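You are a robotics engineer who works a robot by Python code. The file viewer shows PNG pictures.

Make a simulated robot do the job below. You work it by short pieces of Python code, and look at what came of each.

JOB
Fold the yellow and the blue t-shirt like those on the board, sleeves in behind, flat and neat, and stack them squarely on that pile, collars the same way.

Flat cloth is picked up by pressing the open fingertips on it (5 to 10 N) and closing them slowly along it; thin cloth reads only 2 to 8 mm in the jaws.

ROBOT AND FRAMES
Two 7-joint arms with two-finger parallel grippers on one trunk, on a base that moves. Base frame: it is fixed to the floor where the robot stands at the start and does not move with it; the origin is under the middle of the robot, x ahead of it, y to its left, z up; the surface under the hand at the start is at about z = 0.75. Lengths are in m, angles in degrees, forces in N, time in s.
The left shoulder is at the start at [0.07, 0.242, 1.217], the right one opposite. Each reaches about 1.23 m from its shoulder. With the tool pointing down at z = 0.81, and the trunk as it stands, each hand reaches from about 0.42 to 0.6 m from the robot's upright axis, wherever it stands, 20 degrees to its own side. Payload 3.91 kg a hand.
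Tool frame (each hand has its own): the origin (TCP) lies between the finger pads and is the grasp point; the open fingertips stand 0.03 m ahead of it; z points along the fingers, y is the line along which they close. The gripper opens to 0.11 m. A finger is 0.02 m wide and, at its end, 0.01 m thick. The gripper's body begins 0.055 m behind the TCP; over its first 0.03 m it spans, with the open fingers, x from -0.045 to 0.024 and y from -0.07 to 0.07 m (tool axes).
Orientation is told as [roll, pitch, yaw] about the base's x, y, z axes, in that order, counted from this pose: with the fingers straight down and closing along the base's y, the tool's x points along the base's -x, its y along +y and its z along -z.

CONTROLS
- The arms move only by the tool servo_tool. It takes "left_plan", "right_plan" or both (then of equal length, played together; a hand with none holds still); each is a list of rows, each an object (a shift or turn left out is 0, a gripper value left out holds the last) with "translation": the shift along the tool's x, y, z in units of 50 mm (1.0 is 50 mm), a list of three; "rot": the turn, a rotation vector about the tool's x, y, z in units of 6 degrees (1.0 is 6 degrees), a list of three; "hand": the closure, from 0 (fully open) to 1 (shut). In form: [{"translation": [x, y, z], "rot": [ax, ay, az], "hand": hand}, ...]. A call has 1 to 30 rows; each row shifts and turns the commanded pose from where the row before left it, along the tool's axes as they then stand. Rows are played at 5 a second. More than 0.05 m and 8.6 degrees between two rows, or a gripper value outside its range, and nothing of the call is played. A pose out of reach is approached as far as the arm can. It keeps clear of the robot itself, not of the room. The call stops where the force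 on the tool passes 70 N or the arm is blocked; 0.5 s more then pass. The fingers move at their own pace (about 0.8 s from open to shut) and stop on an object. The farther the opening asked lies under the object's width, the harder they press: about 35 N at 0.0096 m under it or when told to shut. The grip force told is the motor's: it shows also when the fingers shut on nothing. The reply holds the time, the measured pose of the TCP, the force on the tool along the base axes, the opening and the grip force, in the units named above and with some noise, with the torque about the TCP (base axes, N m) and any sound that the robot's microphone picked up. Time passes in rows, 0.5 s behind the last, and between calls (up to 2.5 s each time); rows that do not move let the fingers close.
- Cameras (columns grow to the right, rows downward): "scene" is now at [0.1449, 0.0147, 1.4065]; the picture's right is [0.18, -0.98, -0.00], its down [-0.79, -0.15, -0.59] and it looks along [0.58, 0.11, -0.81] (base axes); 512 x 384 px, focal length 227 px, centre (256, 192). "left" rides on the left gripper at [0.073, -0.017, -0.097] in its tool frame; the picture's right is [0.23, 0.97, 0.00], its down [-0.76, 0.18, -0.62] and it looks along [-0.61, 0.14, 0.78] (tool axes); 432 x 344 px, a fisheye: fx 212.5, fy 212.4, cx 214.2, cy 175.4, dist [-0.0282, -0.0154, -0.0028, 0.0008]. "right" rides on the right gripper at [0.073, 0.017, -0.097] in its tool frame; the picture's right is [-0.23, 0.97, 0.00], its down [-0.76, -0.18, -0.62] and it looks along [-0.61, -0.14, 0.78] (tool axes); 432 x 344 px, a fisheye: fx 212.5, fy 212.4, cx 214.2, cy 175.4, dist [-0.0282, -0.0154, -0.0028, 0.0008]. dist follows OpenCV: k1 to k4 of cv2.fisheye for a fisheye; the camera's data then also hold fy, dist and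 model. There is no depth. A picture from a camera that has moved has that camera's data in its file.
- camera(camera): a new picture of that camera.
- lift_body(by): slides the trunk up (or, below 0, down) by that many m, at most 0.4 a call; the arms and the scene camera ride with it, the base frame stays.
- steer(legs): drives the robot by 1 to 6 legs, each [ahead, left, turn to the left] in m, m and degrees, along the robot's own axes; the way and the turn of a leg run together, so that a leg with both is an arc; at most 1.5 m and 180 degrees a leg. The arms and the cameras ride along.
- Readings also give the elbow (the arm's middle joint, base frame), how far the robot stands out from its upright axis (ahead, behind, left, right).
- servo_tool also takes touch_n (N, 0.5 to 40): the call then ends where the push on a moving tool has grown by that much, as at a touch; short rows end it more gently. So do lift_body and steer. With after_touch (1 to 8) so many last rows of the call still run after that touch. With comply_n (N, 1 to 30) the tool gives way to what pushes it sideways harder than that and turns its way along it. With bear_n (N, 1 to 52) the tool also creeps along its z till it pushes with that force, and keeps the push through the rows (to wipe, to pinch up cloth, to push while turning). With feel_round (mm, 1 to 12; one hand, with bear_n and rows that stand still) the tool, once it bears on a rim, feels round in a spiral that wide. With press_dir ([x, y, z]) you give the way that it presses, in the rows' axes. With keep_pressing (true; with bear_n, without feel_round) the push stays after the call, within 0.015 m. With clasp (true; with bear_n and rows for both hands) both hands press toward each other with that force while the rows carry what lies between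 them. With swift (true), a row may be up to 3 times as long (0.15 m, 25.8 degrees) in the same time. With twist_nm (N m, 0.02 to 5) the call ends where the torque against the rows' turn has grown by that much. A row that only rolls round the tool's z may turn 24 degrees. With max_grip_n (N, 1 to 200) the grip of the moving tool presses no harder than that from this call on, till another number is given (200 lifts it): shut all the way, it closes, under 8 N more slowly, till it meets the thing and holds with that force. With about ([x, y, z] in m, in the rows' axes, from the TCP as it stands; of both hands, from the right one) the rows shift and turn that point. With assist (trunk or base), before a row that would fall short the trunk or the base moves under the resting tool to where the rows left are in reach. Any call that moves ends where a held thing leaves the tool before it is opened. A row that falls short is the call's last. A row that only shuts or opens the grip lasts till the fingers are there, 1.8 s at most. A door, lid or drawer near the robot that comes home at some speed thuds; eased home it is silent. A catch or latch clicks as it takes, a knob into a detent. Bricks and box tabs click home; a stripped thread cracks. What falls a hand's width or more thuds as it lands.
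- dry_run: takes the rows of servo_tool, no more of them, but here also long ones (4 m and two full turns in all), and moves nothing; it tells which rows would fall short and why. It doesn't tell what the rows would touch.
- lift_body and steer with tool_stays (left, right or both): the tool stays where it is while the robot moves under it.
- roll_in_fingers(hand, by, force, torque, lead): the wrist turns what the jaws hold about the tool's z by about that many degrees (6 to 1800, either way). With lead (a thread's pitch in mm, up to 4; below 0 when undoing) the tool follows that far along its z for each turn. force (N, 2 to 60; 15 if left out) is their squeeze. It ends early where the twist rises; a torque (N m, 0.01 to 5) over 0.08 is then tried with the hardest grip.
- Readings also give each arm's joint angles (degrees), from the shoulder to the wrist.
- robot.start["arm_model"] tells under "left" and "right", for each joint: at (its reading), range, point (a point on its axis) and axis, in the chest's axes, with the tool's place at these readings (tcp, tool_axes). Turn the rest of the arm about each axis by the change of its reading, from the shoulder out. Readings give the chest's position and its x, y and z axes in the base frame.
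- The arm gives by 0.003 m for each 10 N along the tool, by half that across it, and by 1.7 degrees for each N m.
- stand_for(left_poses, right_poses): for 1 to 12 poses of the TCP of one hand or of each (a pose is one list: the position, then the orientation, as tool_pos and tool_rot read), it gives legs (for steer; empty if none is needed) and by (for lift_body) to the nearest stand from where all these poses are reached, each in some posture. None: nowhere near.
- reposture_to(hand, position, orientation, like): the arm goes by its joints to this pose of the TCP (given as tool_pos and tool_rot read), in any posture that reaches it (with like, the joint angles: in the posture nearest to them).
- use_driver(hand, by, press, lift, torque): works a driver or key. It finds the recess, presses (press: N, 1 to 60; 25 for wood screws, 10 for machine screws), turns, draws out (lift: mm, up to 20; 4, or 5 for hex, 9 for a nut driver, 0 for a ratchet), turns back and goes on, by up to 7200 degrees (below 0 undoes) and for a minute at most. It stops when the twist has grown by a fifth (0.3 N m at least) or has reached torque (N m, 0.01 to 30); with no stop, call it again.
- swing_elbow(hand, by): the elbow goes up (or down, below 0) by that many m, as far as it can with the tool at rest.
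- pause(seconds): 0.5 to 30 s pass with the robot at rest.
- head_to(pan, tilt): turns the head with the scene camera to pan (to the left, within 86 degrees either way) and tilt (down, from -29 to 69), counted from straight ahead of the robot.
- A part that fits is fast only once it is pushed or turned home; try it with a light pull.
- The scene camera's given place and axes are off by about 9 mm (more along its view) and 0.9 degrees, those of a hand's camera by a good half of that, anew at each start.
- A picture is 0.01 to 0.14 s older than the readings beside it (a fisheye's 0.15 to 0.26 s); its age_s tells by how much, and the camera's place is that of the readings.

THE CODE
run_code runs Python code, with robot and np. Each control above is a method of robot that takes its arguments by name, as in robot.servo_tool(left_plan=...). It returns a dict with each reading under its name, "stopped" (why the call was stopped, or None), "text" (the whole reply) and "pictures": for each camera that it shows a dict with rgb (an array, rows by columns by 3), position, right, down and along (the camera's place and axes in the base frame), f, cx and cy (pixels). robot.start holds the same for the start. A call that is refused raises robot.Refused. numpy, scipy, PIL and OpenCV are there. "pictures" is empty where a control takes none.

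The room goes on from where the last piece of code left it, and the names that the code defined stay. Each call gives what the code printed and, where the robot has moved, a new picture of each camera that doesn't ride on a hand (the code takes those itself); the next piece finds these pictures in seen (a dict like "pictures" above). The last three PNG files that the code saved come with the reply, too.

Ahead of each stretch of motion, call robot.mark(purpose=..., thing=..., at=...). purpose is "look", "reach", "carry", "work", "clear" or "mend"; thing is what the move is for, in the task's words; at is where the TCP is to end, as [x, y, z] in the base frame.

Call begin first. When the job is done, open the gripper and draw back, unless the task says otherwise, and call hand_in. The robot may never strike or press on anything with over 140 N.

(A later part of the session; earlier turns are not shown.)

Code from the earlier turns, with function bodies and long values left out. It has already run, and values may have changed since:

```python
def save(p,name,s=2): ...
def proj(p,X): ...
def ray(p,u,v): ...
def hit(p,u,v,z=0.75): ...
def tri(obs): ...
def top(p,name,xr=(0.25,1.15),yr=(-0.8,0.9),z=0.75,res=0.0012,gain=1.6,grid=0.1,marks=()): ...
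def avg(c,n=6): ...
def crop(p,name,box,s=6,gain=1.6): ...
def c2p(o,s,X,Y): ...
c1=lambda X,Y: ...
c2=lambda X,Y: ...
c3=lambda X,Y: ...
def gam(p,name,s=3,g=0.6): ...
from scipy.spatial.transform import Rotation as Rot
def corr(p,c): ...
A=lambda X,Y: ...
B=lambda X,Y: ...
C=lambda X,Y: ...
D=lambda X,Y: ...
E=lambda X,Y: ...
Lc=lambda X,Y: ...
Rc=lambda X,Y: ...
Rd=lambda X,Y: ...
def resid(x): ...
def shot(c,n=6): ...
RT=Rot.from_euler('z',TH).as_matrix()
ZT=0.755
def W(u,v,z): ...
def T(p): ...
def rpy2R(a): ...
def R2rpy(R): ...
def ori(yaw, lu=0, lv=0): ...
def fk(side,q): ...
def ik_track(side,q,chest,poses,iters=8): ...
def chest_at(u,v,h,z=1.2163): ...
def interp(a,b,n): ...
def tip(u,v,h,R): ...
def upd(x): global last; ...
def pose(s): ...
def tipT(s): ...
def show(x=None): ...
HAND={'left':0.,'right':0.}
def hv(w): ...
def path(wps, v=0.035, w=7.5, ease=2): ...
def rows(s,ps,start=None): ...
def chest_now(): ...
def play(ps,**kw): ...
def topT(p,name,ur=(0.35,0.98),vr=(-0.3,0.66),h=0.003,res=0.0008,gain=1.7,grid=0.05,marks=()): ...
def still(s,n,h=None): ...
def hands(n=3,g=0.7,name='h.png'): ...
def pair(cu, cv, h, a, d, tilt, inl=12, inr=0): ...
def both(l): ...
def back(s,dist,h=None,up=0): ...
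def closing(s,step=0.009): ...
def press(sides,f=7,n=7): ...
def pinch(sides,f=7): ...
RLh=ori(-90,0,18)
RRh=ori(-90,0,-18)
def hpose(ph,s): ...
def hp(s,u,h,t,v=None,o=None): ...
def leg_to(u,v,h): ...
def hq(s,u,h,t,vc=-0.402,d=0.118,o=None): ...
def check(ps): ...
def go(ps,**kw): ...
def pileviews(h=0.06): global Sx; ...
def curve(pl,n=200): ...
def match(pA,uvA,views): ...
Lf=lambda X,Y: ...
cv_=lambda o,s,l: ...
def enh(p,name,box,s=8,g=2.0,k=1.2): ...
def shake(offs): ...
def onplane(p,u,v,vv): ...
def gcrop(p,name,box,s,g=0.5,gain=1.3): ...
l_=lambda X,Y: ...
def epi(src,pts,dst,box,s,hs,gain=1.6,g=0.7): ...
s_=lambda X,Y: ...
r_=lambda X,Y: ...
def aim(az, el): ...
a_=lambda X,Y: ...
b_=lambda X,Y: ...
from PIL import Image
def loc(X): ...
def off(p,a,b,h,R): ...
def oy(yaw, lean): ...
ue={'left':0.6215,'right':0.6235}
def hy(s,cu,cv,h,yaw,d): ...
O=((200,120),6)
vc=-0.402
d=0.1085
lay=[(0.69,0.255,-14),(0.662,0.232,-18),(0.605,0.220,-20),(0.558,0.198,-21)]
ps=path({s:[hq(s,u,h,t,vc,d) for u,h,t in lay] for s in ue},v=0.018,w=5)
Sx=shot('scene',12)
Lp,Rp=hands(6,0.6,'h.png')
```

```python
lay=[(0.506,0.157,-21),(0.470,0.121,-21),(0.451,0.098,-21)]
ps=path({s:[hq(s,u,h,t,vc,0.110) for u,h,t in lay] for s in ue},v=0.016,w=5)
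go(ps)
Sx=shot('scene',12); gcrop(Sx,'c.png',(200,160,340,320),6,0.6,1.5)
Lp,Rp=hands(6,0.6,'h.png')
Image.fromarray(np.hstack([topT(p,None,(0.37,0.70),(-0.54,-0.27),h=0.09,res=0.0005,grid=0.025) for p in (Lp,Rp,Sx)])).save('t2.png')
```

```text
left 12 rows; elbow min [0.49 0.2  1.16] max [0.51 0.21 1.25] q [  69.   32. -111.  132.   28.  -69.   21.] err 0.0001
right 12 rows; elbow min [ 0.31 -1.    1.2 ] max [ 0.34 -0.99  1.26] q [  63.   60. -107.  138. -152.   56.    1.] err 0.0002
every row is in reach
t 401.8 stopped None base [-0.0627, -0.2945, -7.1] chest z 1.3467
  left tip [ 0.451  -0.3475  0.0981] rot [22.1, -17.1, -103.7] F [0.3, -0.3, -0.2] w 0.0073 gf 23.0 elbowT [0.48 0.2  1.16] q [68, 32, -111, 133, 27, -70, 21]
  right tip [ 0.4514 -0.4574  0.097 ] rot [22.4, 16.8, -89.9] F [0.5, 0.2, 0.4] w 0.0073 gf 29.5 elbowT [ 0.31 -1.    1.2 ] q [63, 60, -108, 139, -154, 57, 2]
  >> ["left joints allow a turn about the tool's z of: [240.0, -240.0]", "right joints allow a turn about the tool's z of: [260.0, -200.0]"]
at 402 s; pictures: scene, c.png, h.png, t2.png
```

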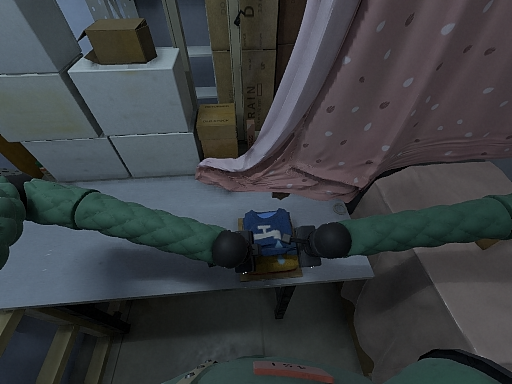

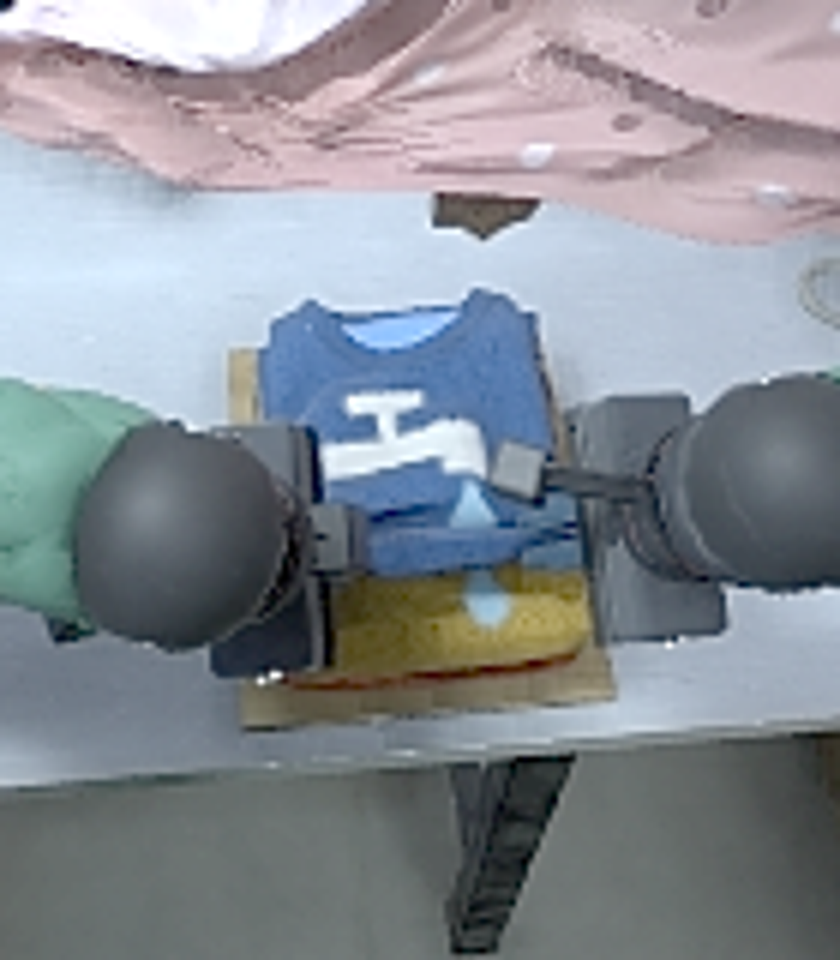

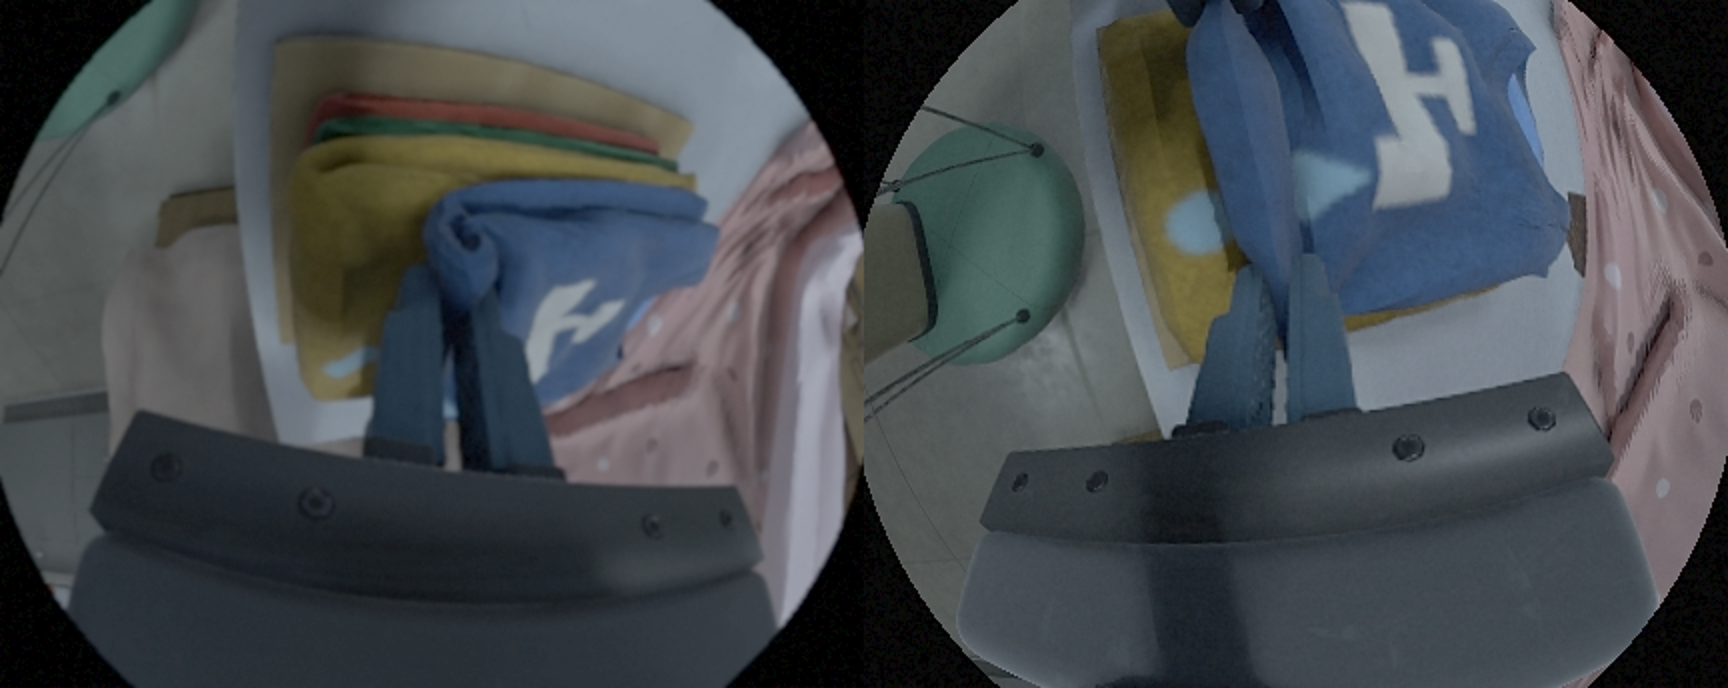

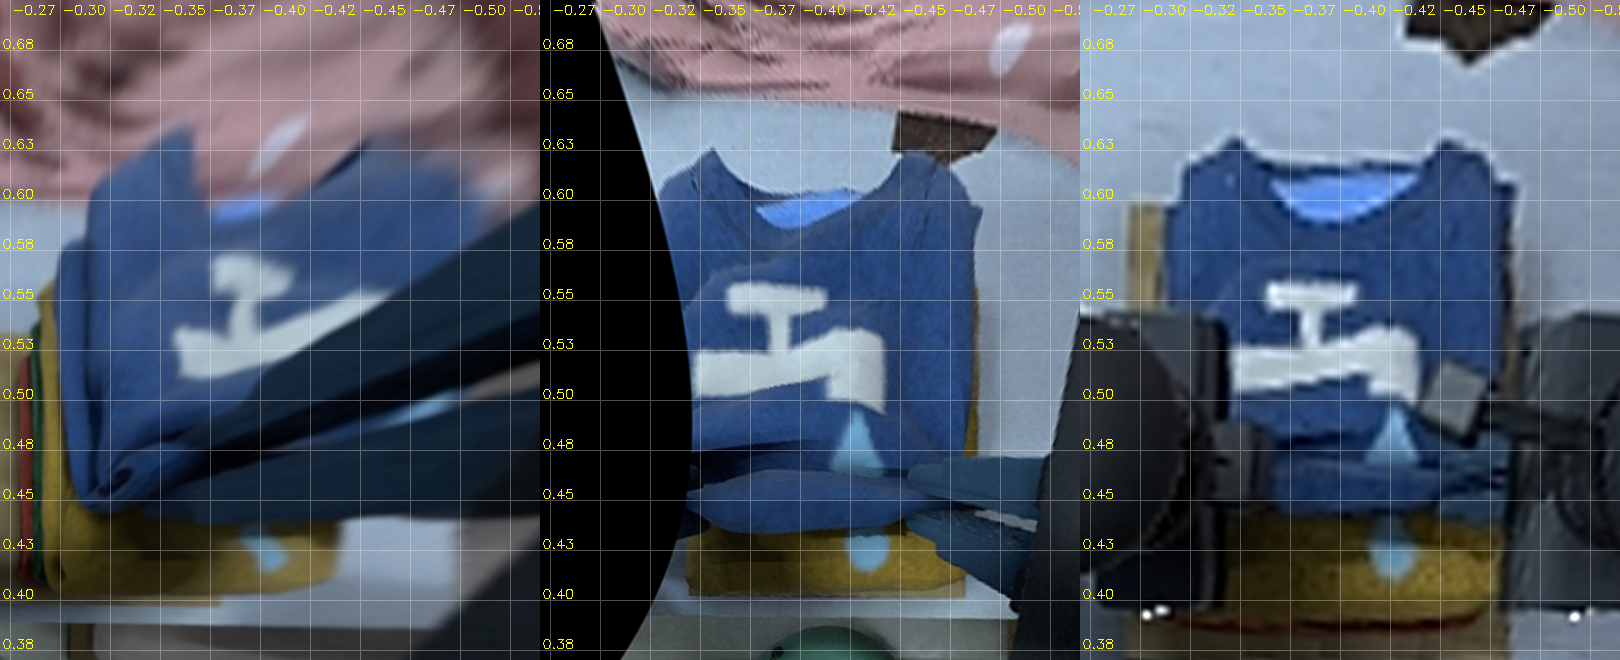

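```python
o32=hv(0.032)
robot.mark(purpose='clear',thing='folded blue t-shirt on the pile',at=hq('left',0.40,0.2,5,vc,0.16)[0].tolist())
st=[(0.449,0.101,-8,0.110),(0.440,0.100,6,0.110),(0.415,0.098,10,0.110),(0.388,0.096,10,0.110),(0.385,0.13,10,0.115),(0.43,0.20,8,0.24)]
ps=path({s:[hq(s,u,h,t,vc,dd_,o32) for u,h,t,dd_ in st] for s in ue},v=[0.012,0.012,0.014,0.014,0.025,0.03],w=5)
assert check(ps)
upd(robot.servo_tool(left_plan=still('left',2,o32),right_plan=still('right',2,o32))); HAND['left']=HAND['right']=o32
ps=path({s:[hq(s,u,h,t,vc,dd_,o32) for u,h,t,dd_ in st] for s in ue},v=[0.012,0.012,0.014,0.014,0.025,0.03],w=5)
play(ps); show()
Sx=shot('scene',12); gcrop(Sx,'c.png',(220,190,320,295),9,0.6,1.5)
Lp,Rp=hands(6,0.6,'h.png')
Image.fromarray(np.hstack([topT(p,None,(0.37,0.70),(-0.54,-0.27),h=0.095,res=0.0005,grid=0.025) for p in (Lp,Rp,Sx)])).save('t2.png')
```

```text
left 16 rows; elbow min [0.46 0.2  1.17] max [0.49 0.28 1.27] q [  80.   42. -106.  134.   76.  -61.    3.] err 0.0
right 16 rows; elbow min [ 0.27 -1.04  1.21] max [ 0.35 -0.98  1.3 ] q [  80.   68. -106.  137.  -96.   62.  -22.] err 0.0
every row is in reach
t 407.1 stopped None base [-0.0627, -0.2945, -7.1] chest z 1.3467
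  left tip [ 0.4291 -0.2825  0.2002] rot [-8.2, -17.8, -94.3] F [0.3, 0.1, -0.6] w 0.0323 gf 0.2 elbowT [0.46 0.28 1.26] q [80, 42, -105, 135, 75, -62, 5]
  right tip [ 0.4297 -0.5214  0.2002] rot [-8.3, 17.6, -99.9] F [0.2, 0.0, 0.1] w 0.032 gf 0.1 elbowT [ 0.27 -1.04  1.29] q [79, 69, -105, 138, -98, 62, -21]
  >> ["left joints allow a turn about the tool's z of: [180.0, -170.0]", "right joints allow a turn about the tool's z of: [190.0, -150.0]"]
at 407 s; pictures: scene, c.png, h.png, t2.png
```

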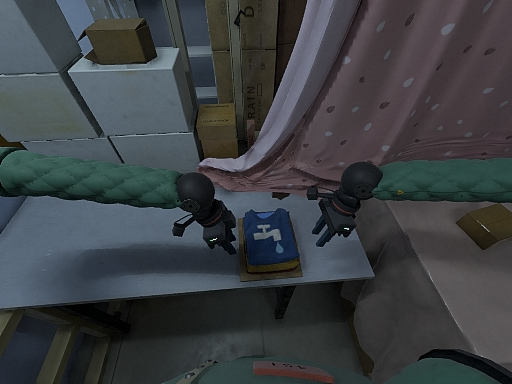

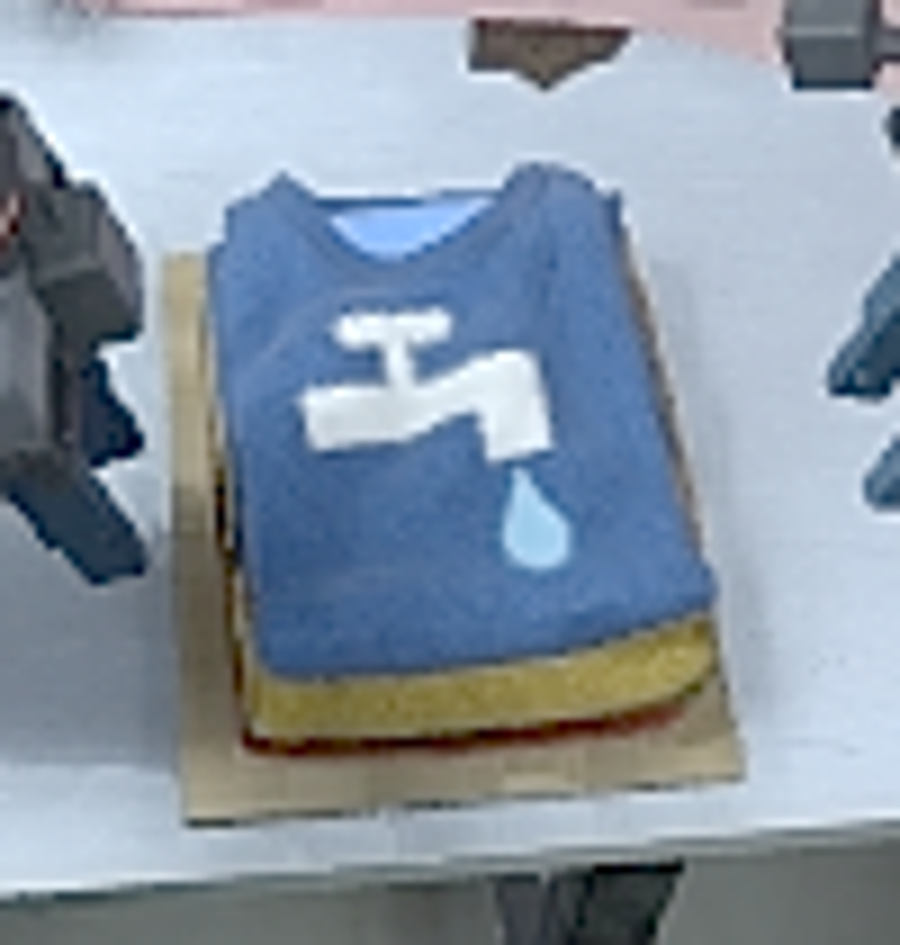

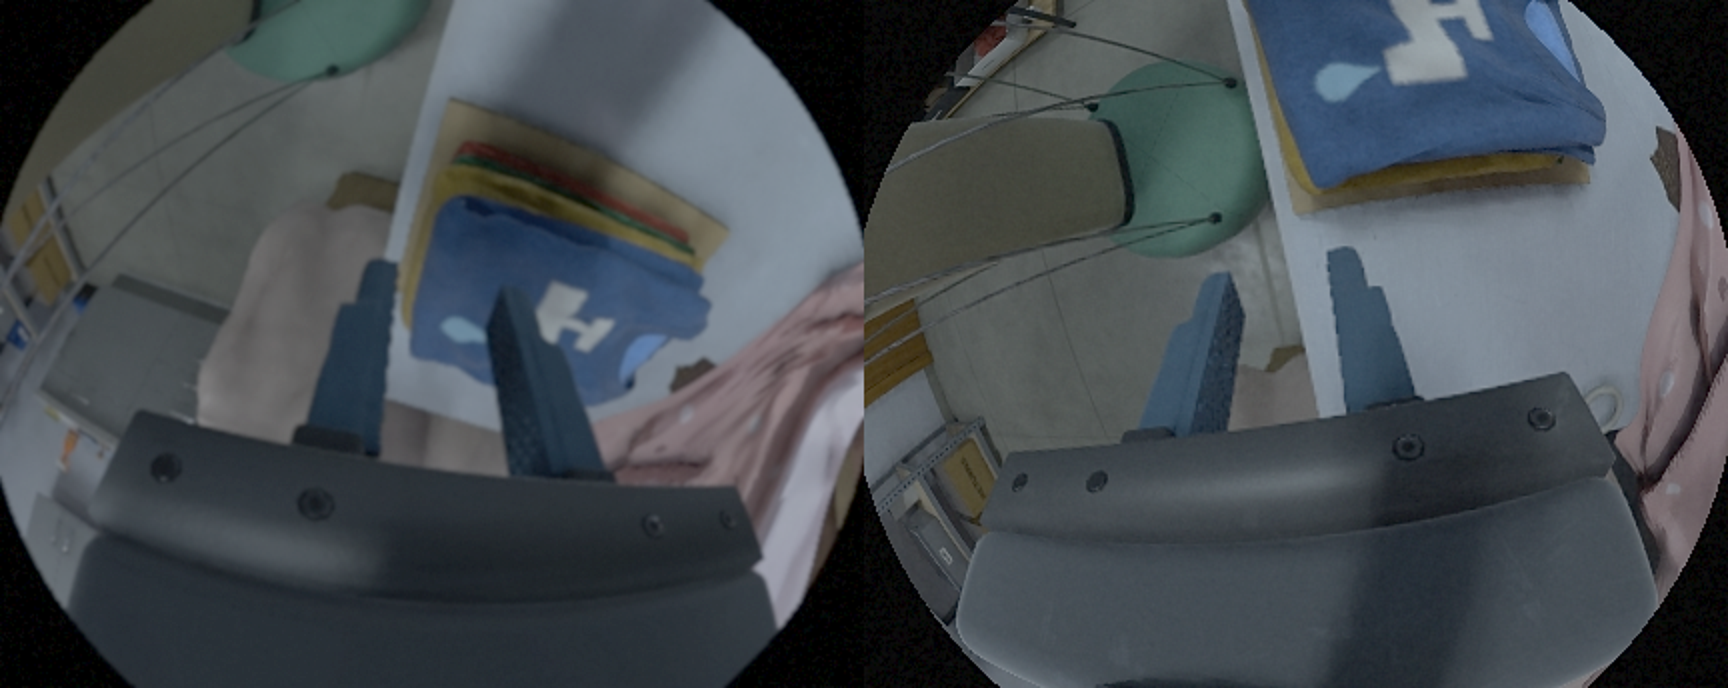

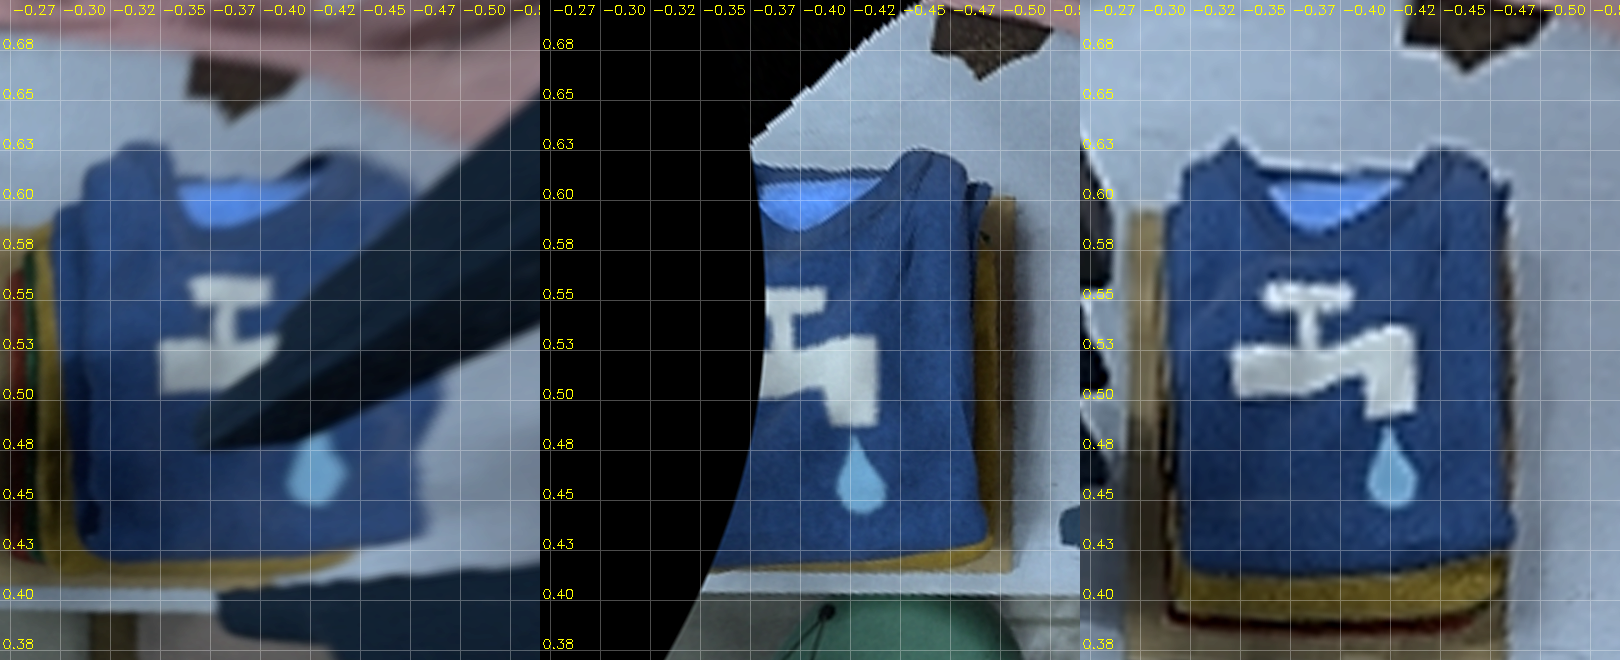

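```python
Sx=shot('scene',20); Lp=shot('left',16); Rp=shot('right',16)
gcrop(Sx,'c.png',(230,200,310,285),11,0.6,1.5)
gcrop(Lp,'a.png',(190,40,380,215),6,0.6,1.6)
gcrop(Rp,'b.png',(180,0,390,120),6,0.6,1.5)
```

```text
at 407 s; pictures: c.png, a.png, b.png
```

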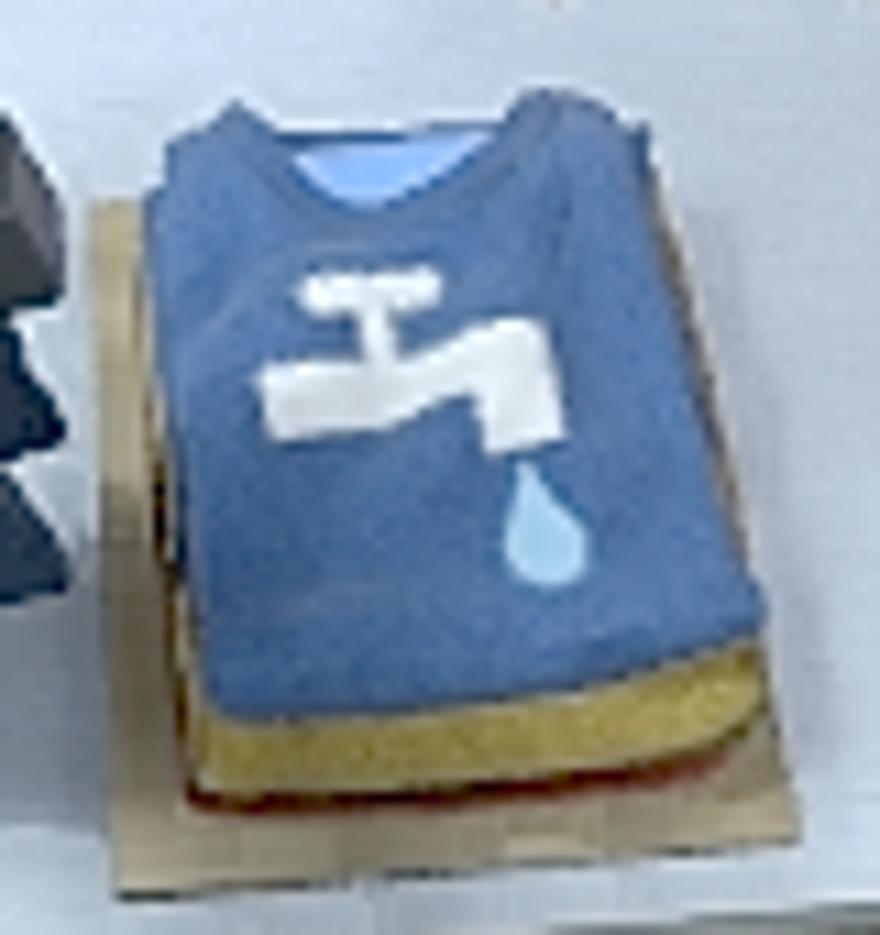

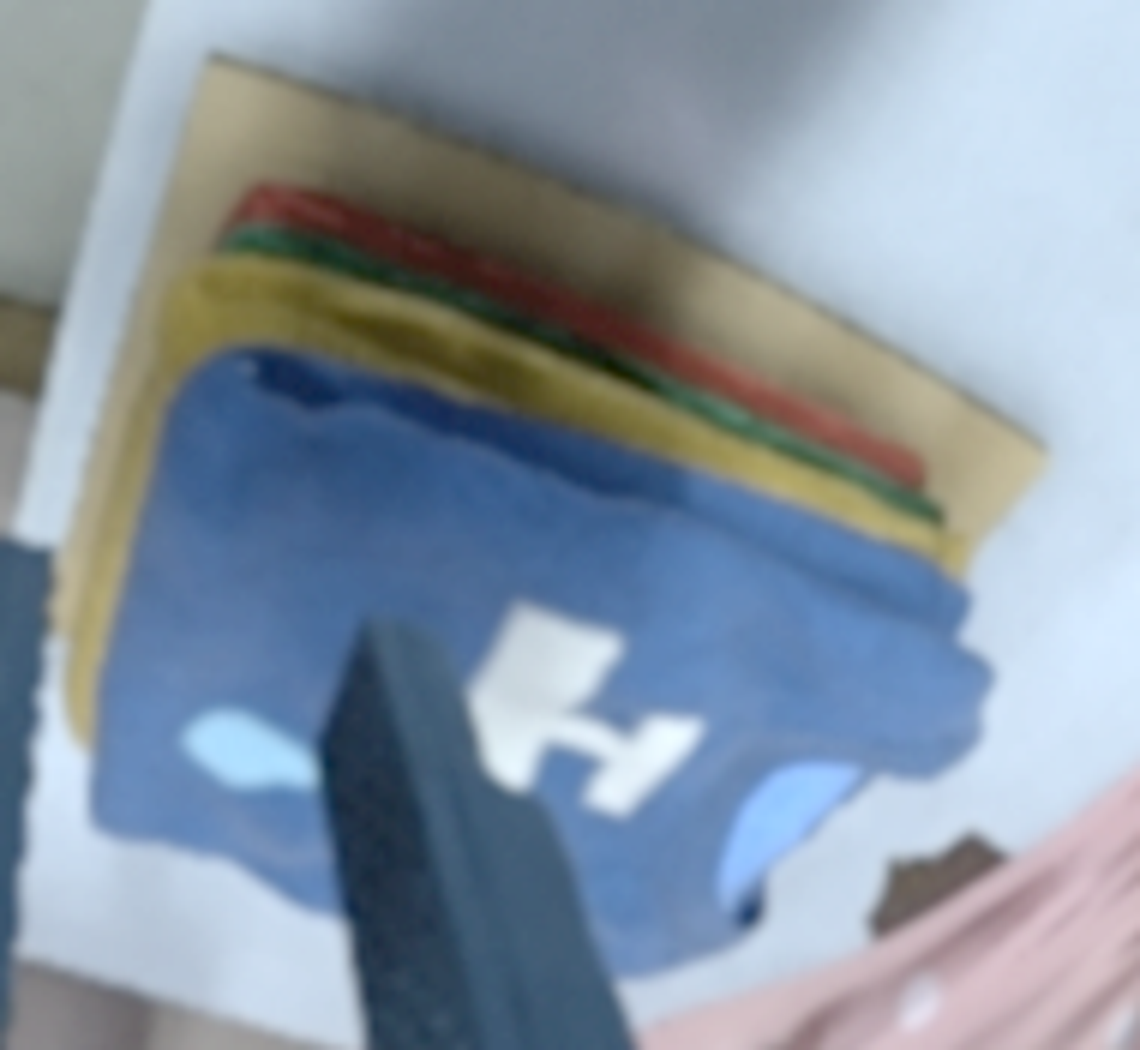

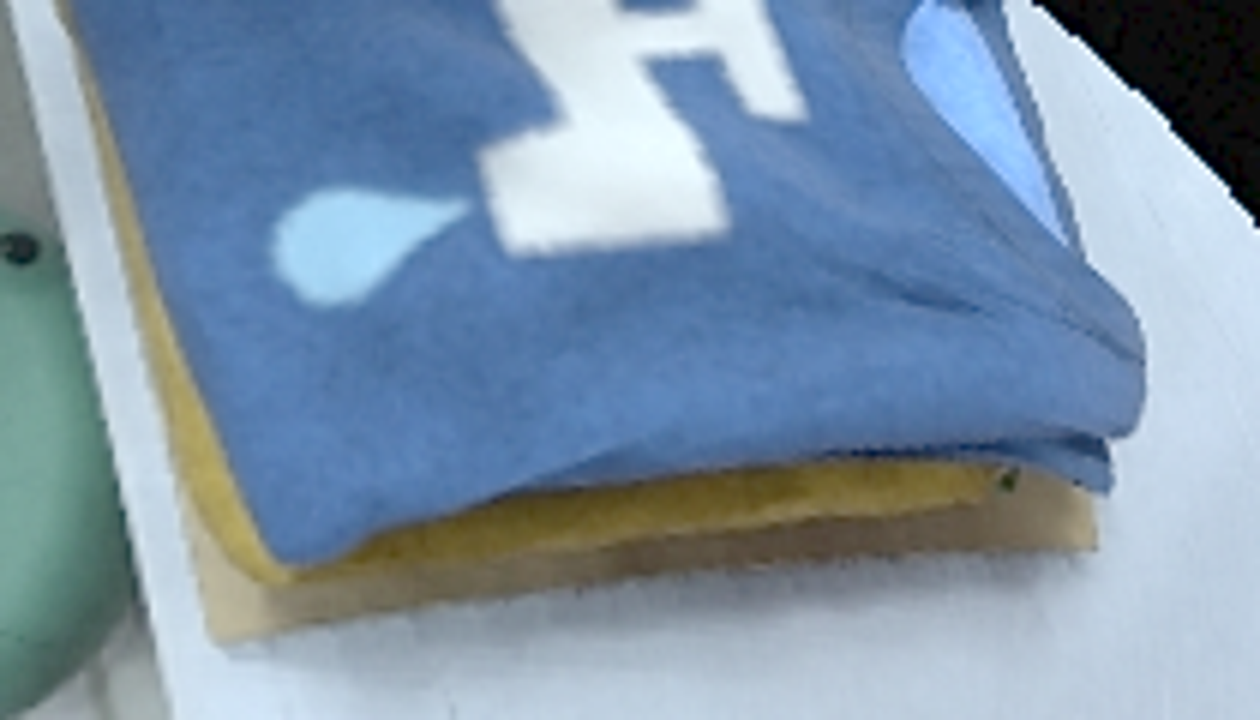

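```python
S=lambda x,y:(Sx,*c2p((230,200),11,x,y)); A=lambda x,y:(Lp,*c2p((190,40),6,x,y)); B=lambda x,y:(Rp,*c2p((180,0),6,x,y))
for n,ob in [('tap top R',[S(540,318),B(730,232)]),('spout R',[S(566,437),B(507,255)]),('spout L',[S(488,452),B(476,152)]),('spout inner',[S(475,395),B(562,118)]),('handle top R',[S(440,268),B(808,120),A(622,817)]),('handle top L',[S(300,275),A(705,720)]),('tap top L',[S(255,372),A(627,638)]),('tap bot L',[S(272,440),A(517,598)]),('drop bottom',[S(550,585),B(272,250),A(180,742)]),('near R',[S(762,625),B(287,563),A(95,825)]),('near L',[S(212,712),A(215,352)]),('collar R',[S(530,92),B(1140,320)]),('collar L',[S(235,100),A(935,778)]),('hem R',[S(645,125),B(1108,492)]),('hem L',[S(145,195),A(968,598)]),('neck low',[S(368,207),B(903,50),A(745,815)])]:
    X,e=tri(ob); print(n,(T(X)-[0,0,ZT]).round(3),np.abs(e).max())
```

```text
tap top R [ 0.534 -0.437  0.097] 1.2
spout R [ 0.488 -0.438  0.102] 1.7
spout L [ 0.488 -0.414  0.097] 1.3
spout inner [ 0.506 -0.412  0.103] 0.8
handle top R [ 0.561 -0.41   0.09 ] 1.5
handle top L [ 0.559 -0.362  0.097] 0.1
tap top L [ 0.526 -0.344  0.099] 1.1
tap bot L [ 0.502 -0.348  0.096] 0.3
drop bottom [ 0.445 -0.427  0.098] 1.8
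near R [ 0.432 -0.49   0.087] 2.1
near L [ 0.424 -0.323  0.08 ] 0.6
collar R [ 0.643 -0.452  0.07 ] 0.3
collar L [ 0.624 -0.347  0.101] 1.2
hem R [ 0.63  -0.493  0.059] 1.5
hem L [ 0.613 -0.313  0.071] 0.5
neck low [ 0.589 -0.39   0.091] 1.9
at 407 s; pictures: none, as the robot has not moved
```

```python
RLe=pose('left')[1]; RRe=pose('right')[1]
ps=path({'left':[(*tip(0.45,-0.19,0.30,RLe),0.0)],'right':[(*tip(0.46,-0.58,0.30,RRe),0.0)]},v=0.03)
robot.mark(purpose='clear',thing='pile of folded t-shirts',at=ps['left'][-1][0].tolist())
go(ps)
Sx=shot('scene',16); gcrop(Sx,'c.png',(225,195,315,290),10,0.6,1.5)
Lp,Rp=hands(6,0.6,'h.png')
```

```text
left 7 rows; elbow min [0.38 0.28 1.27] max [0.46 0.36 1.33] q [  89.   56. -101.  138.   91.  -66.   -9.] err 0.0001
right 7 rows; elbow min [ 0.22 -1.06  1.3 ] max [ 0.27 -1.04  1.33] q [ 87.  75. -99. 136. -83.  71. -31.] err 0.0001
every row is in reach
t 408.9 stopped None base [-0.0627, -0.2945, -7.1] chest z 1.3461
  left tip [ 0.4503 -0.1903  0.3008] rot [-8.2, -17.8, -94.2] F [0.0, 0.2, -0.1] w 0.1099 gf 0.0 elbowT [0.38 0.37 1.33] q [89, 56, -101, 139, 90, -66, -7]
  right tip [ 0.4604 -0.5794  0.2999] rot [-8.5, 17.7, -99.7] F [0.2, 0.0, 0.1] w 0.1096 gf 0.1 elbowT [ 0.21 -1.06  1.33] q [88, 76, -99, 137, -83, 71, -31]
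  >> ["left joints allow a turn about the tool's z of: [160.0, -180.0]", "right joints allow a turn about the tool's z of: [200.0, -140.0]"]
at 409 s; pictures: scene, c.png, h.png
```

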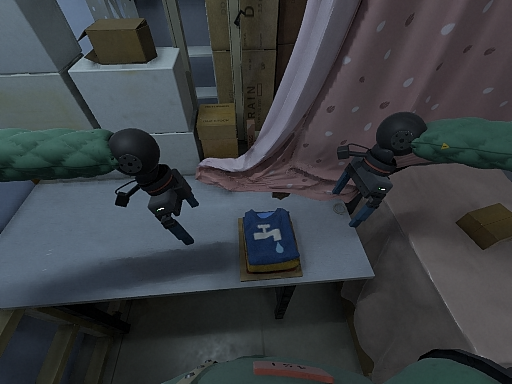

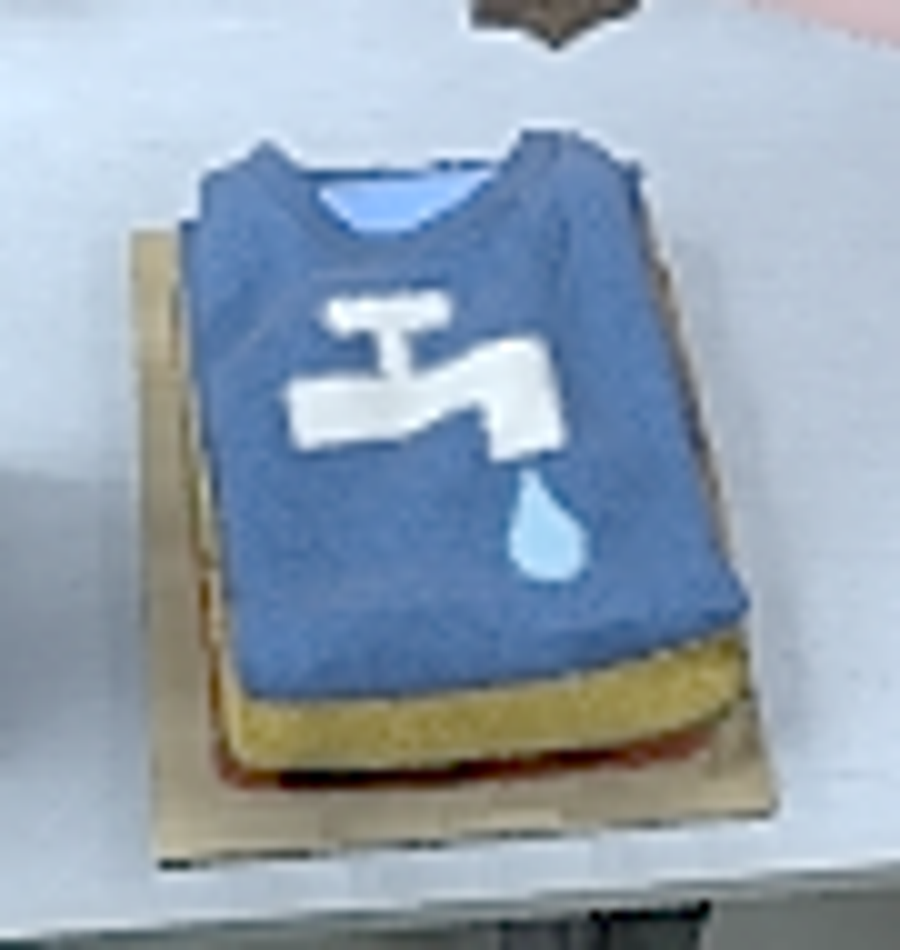

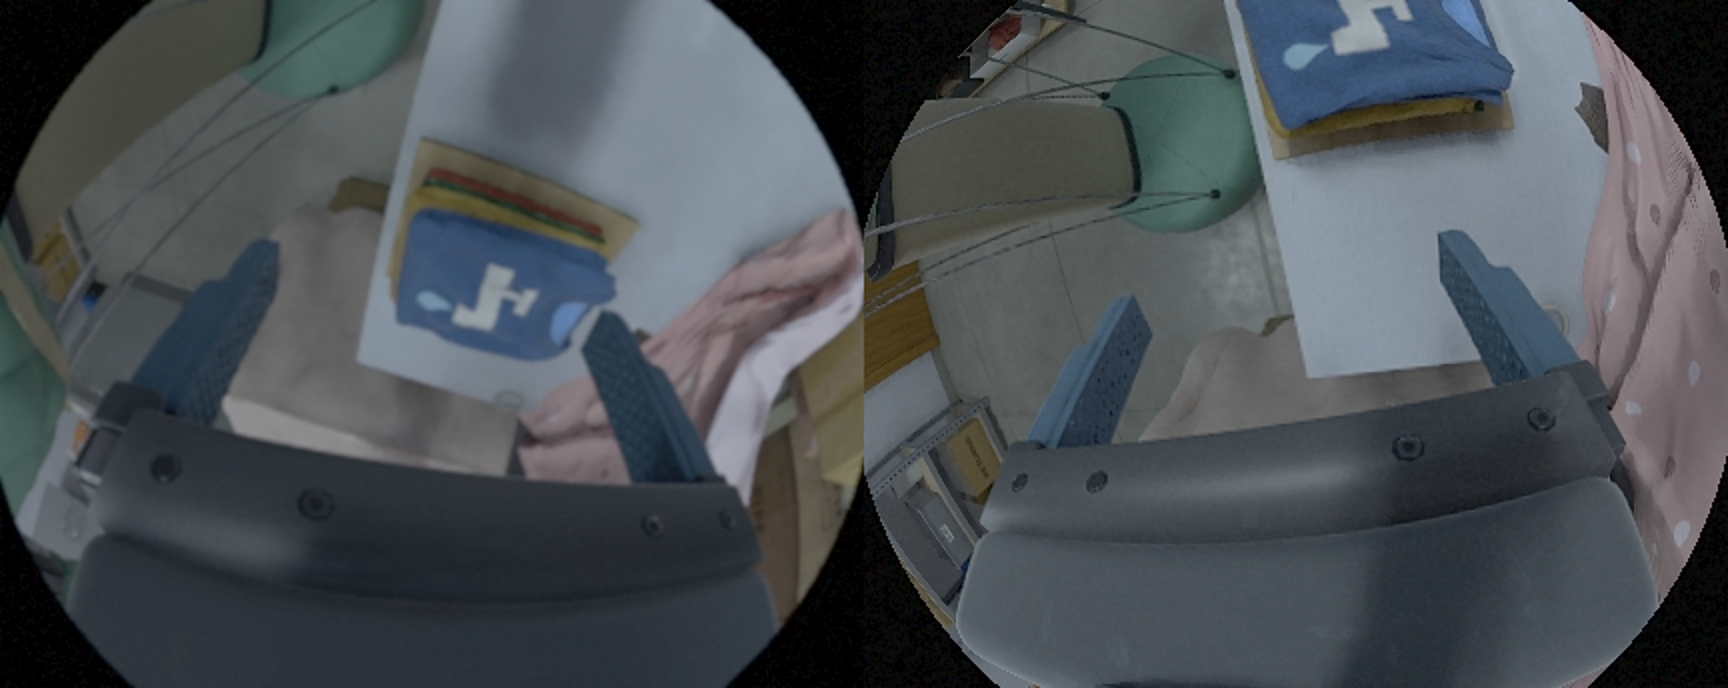

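Request:
hand_in()

```text
Handed in.
```

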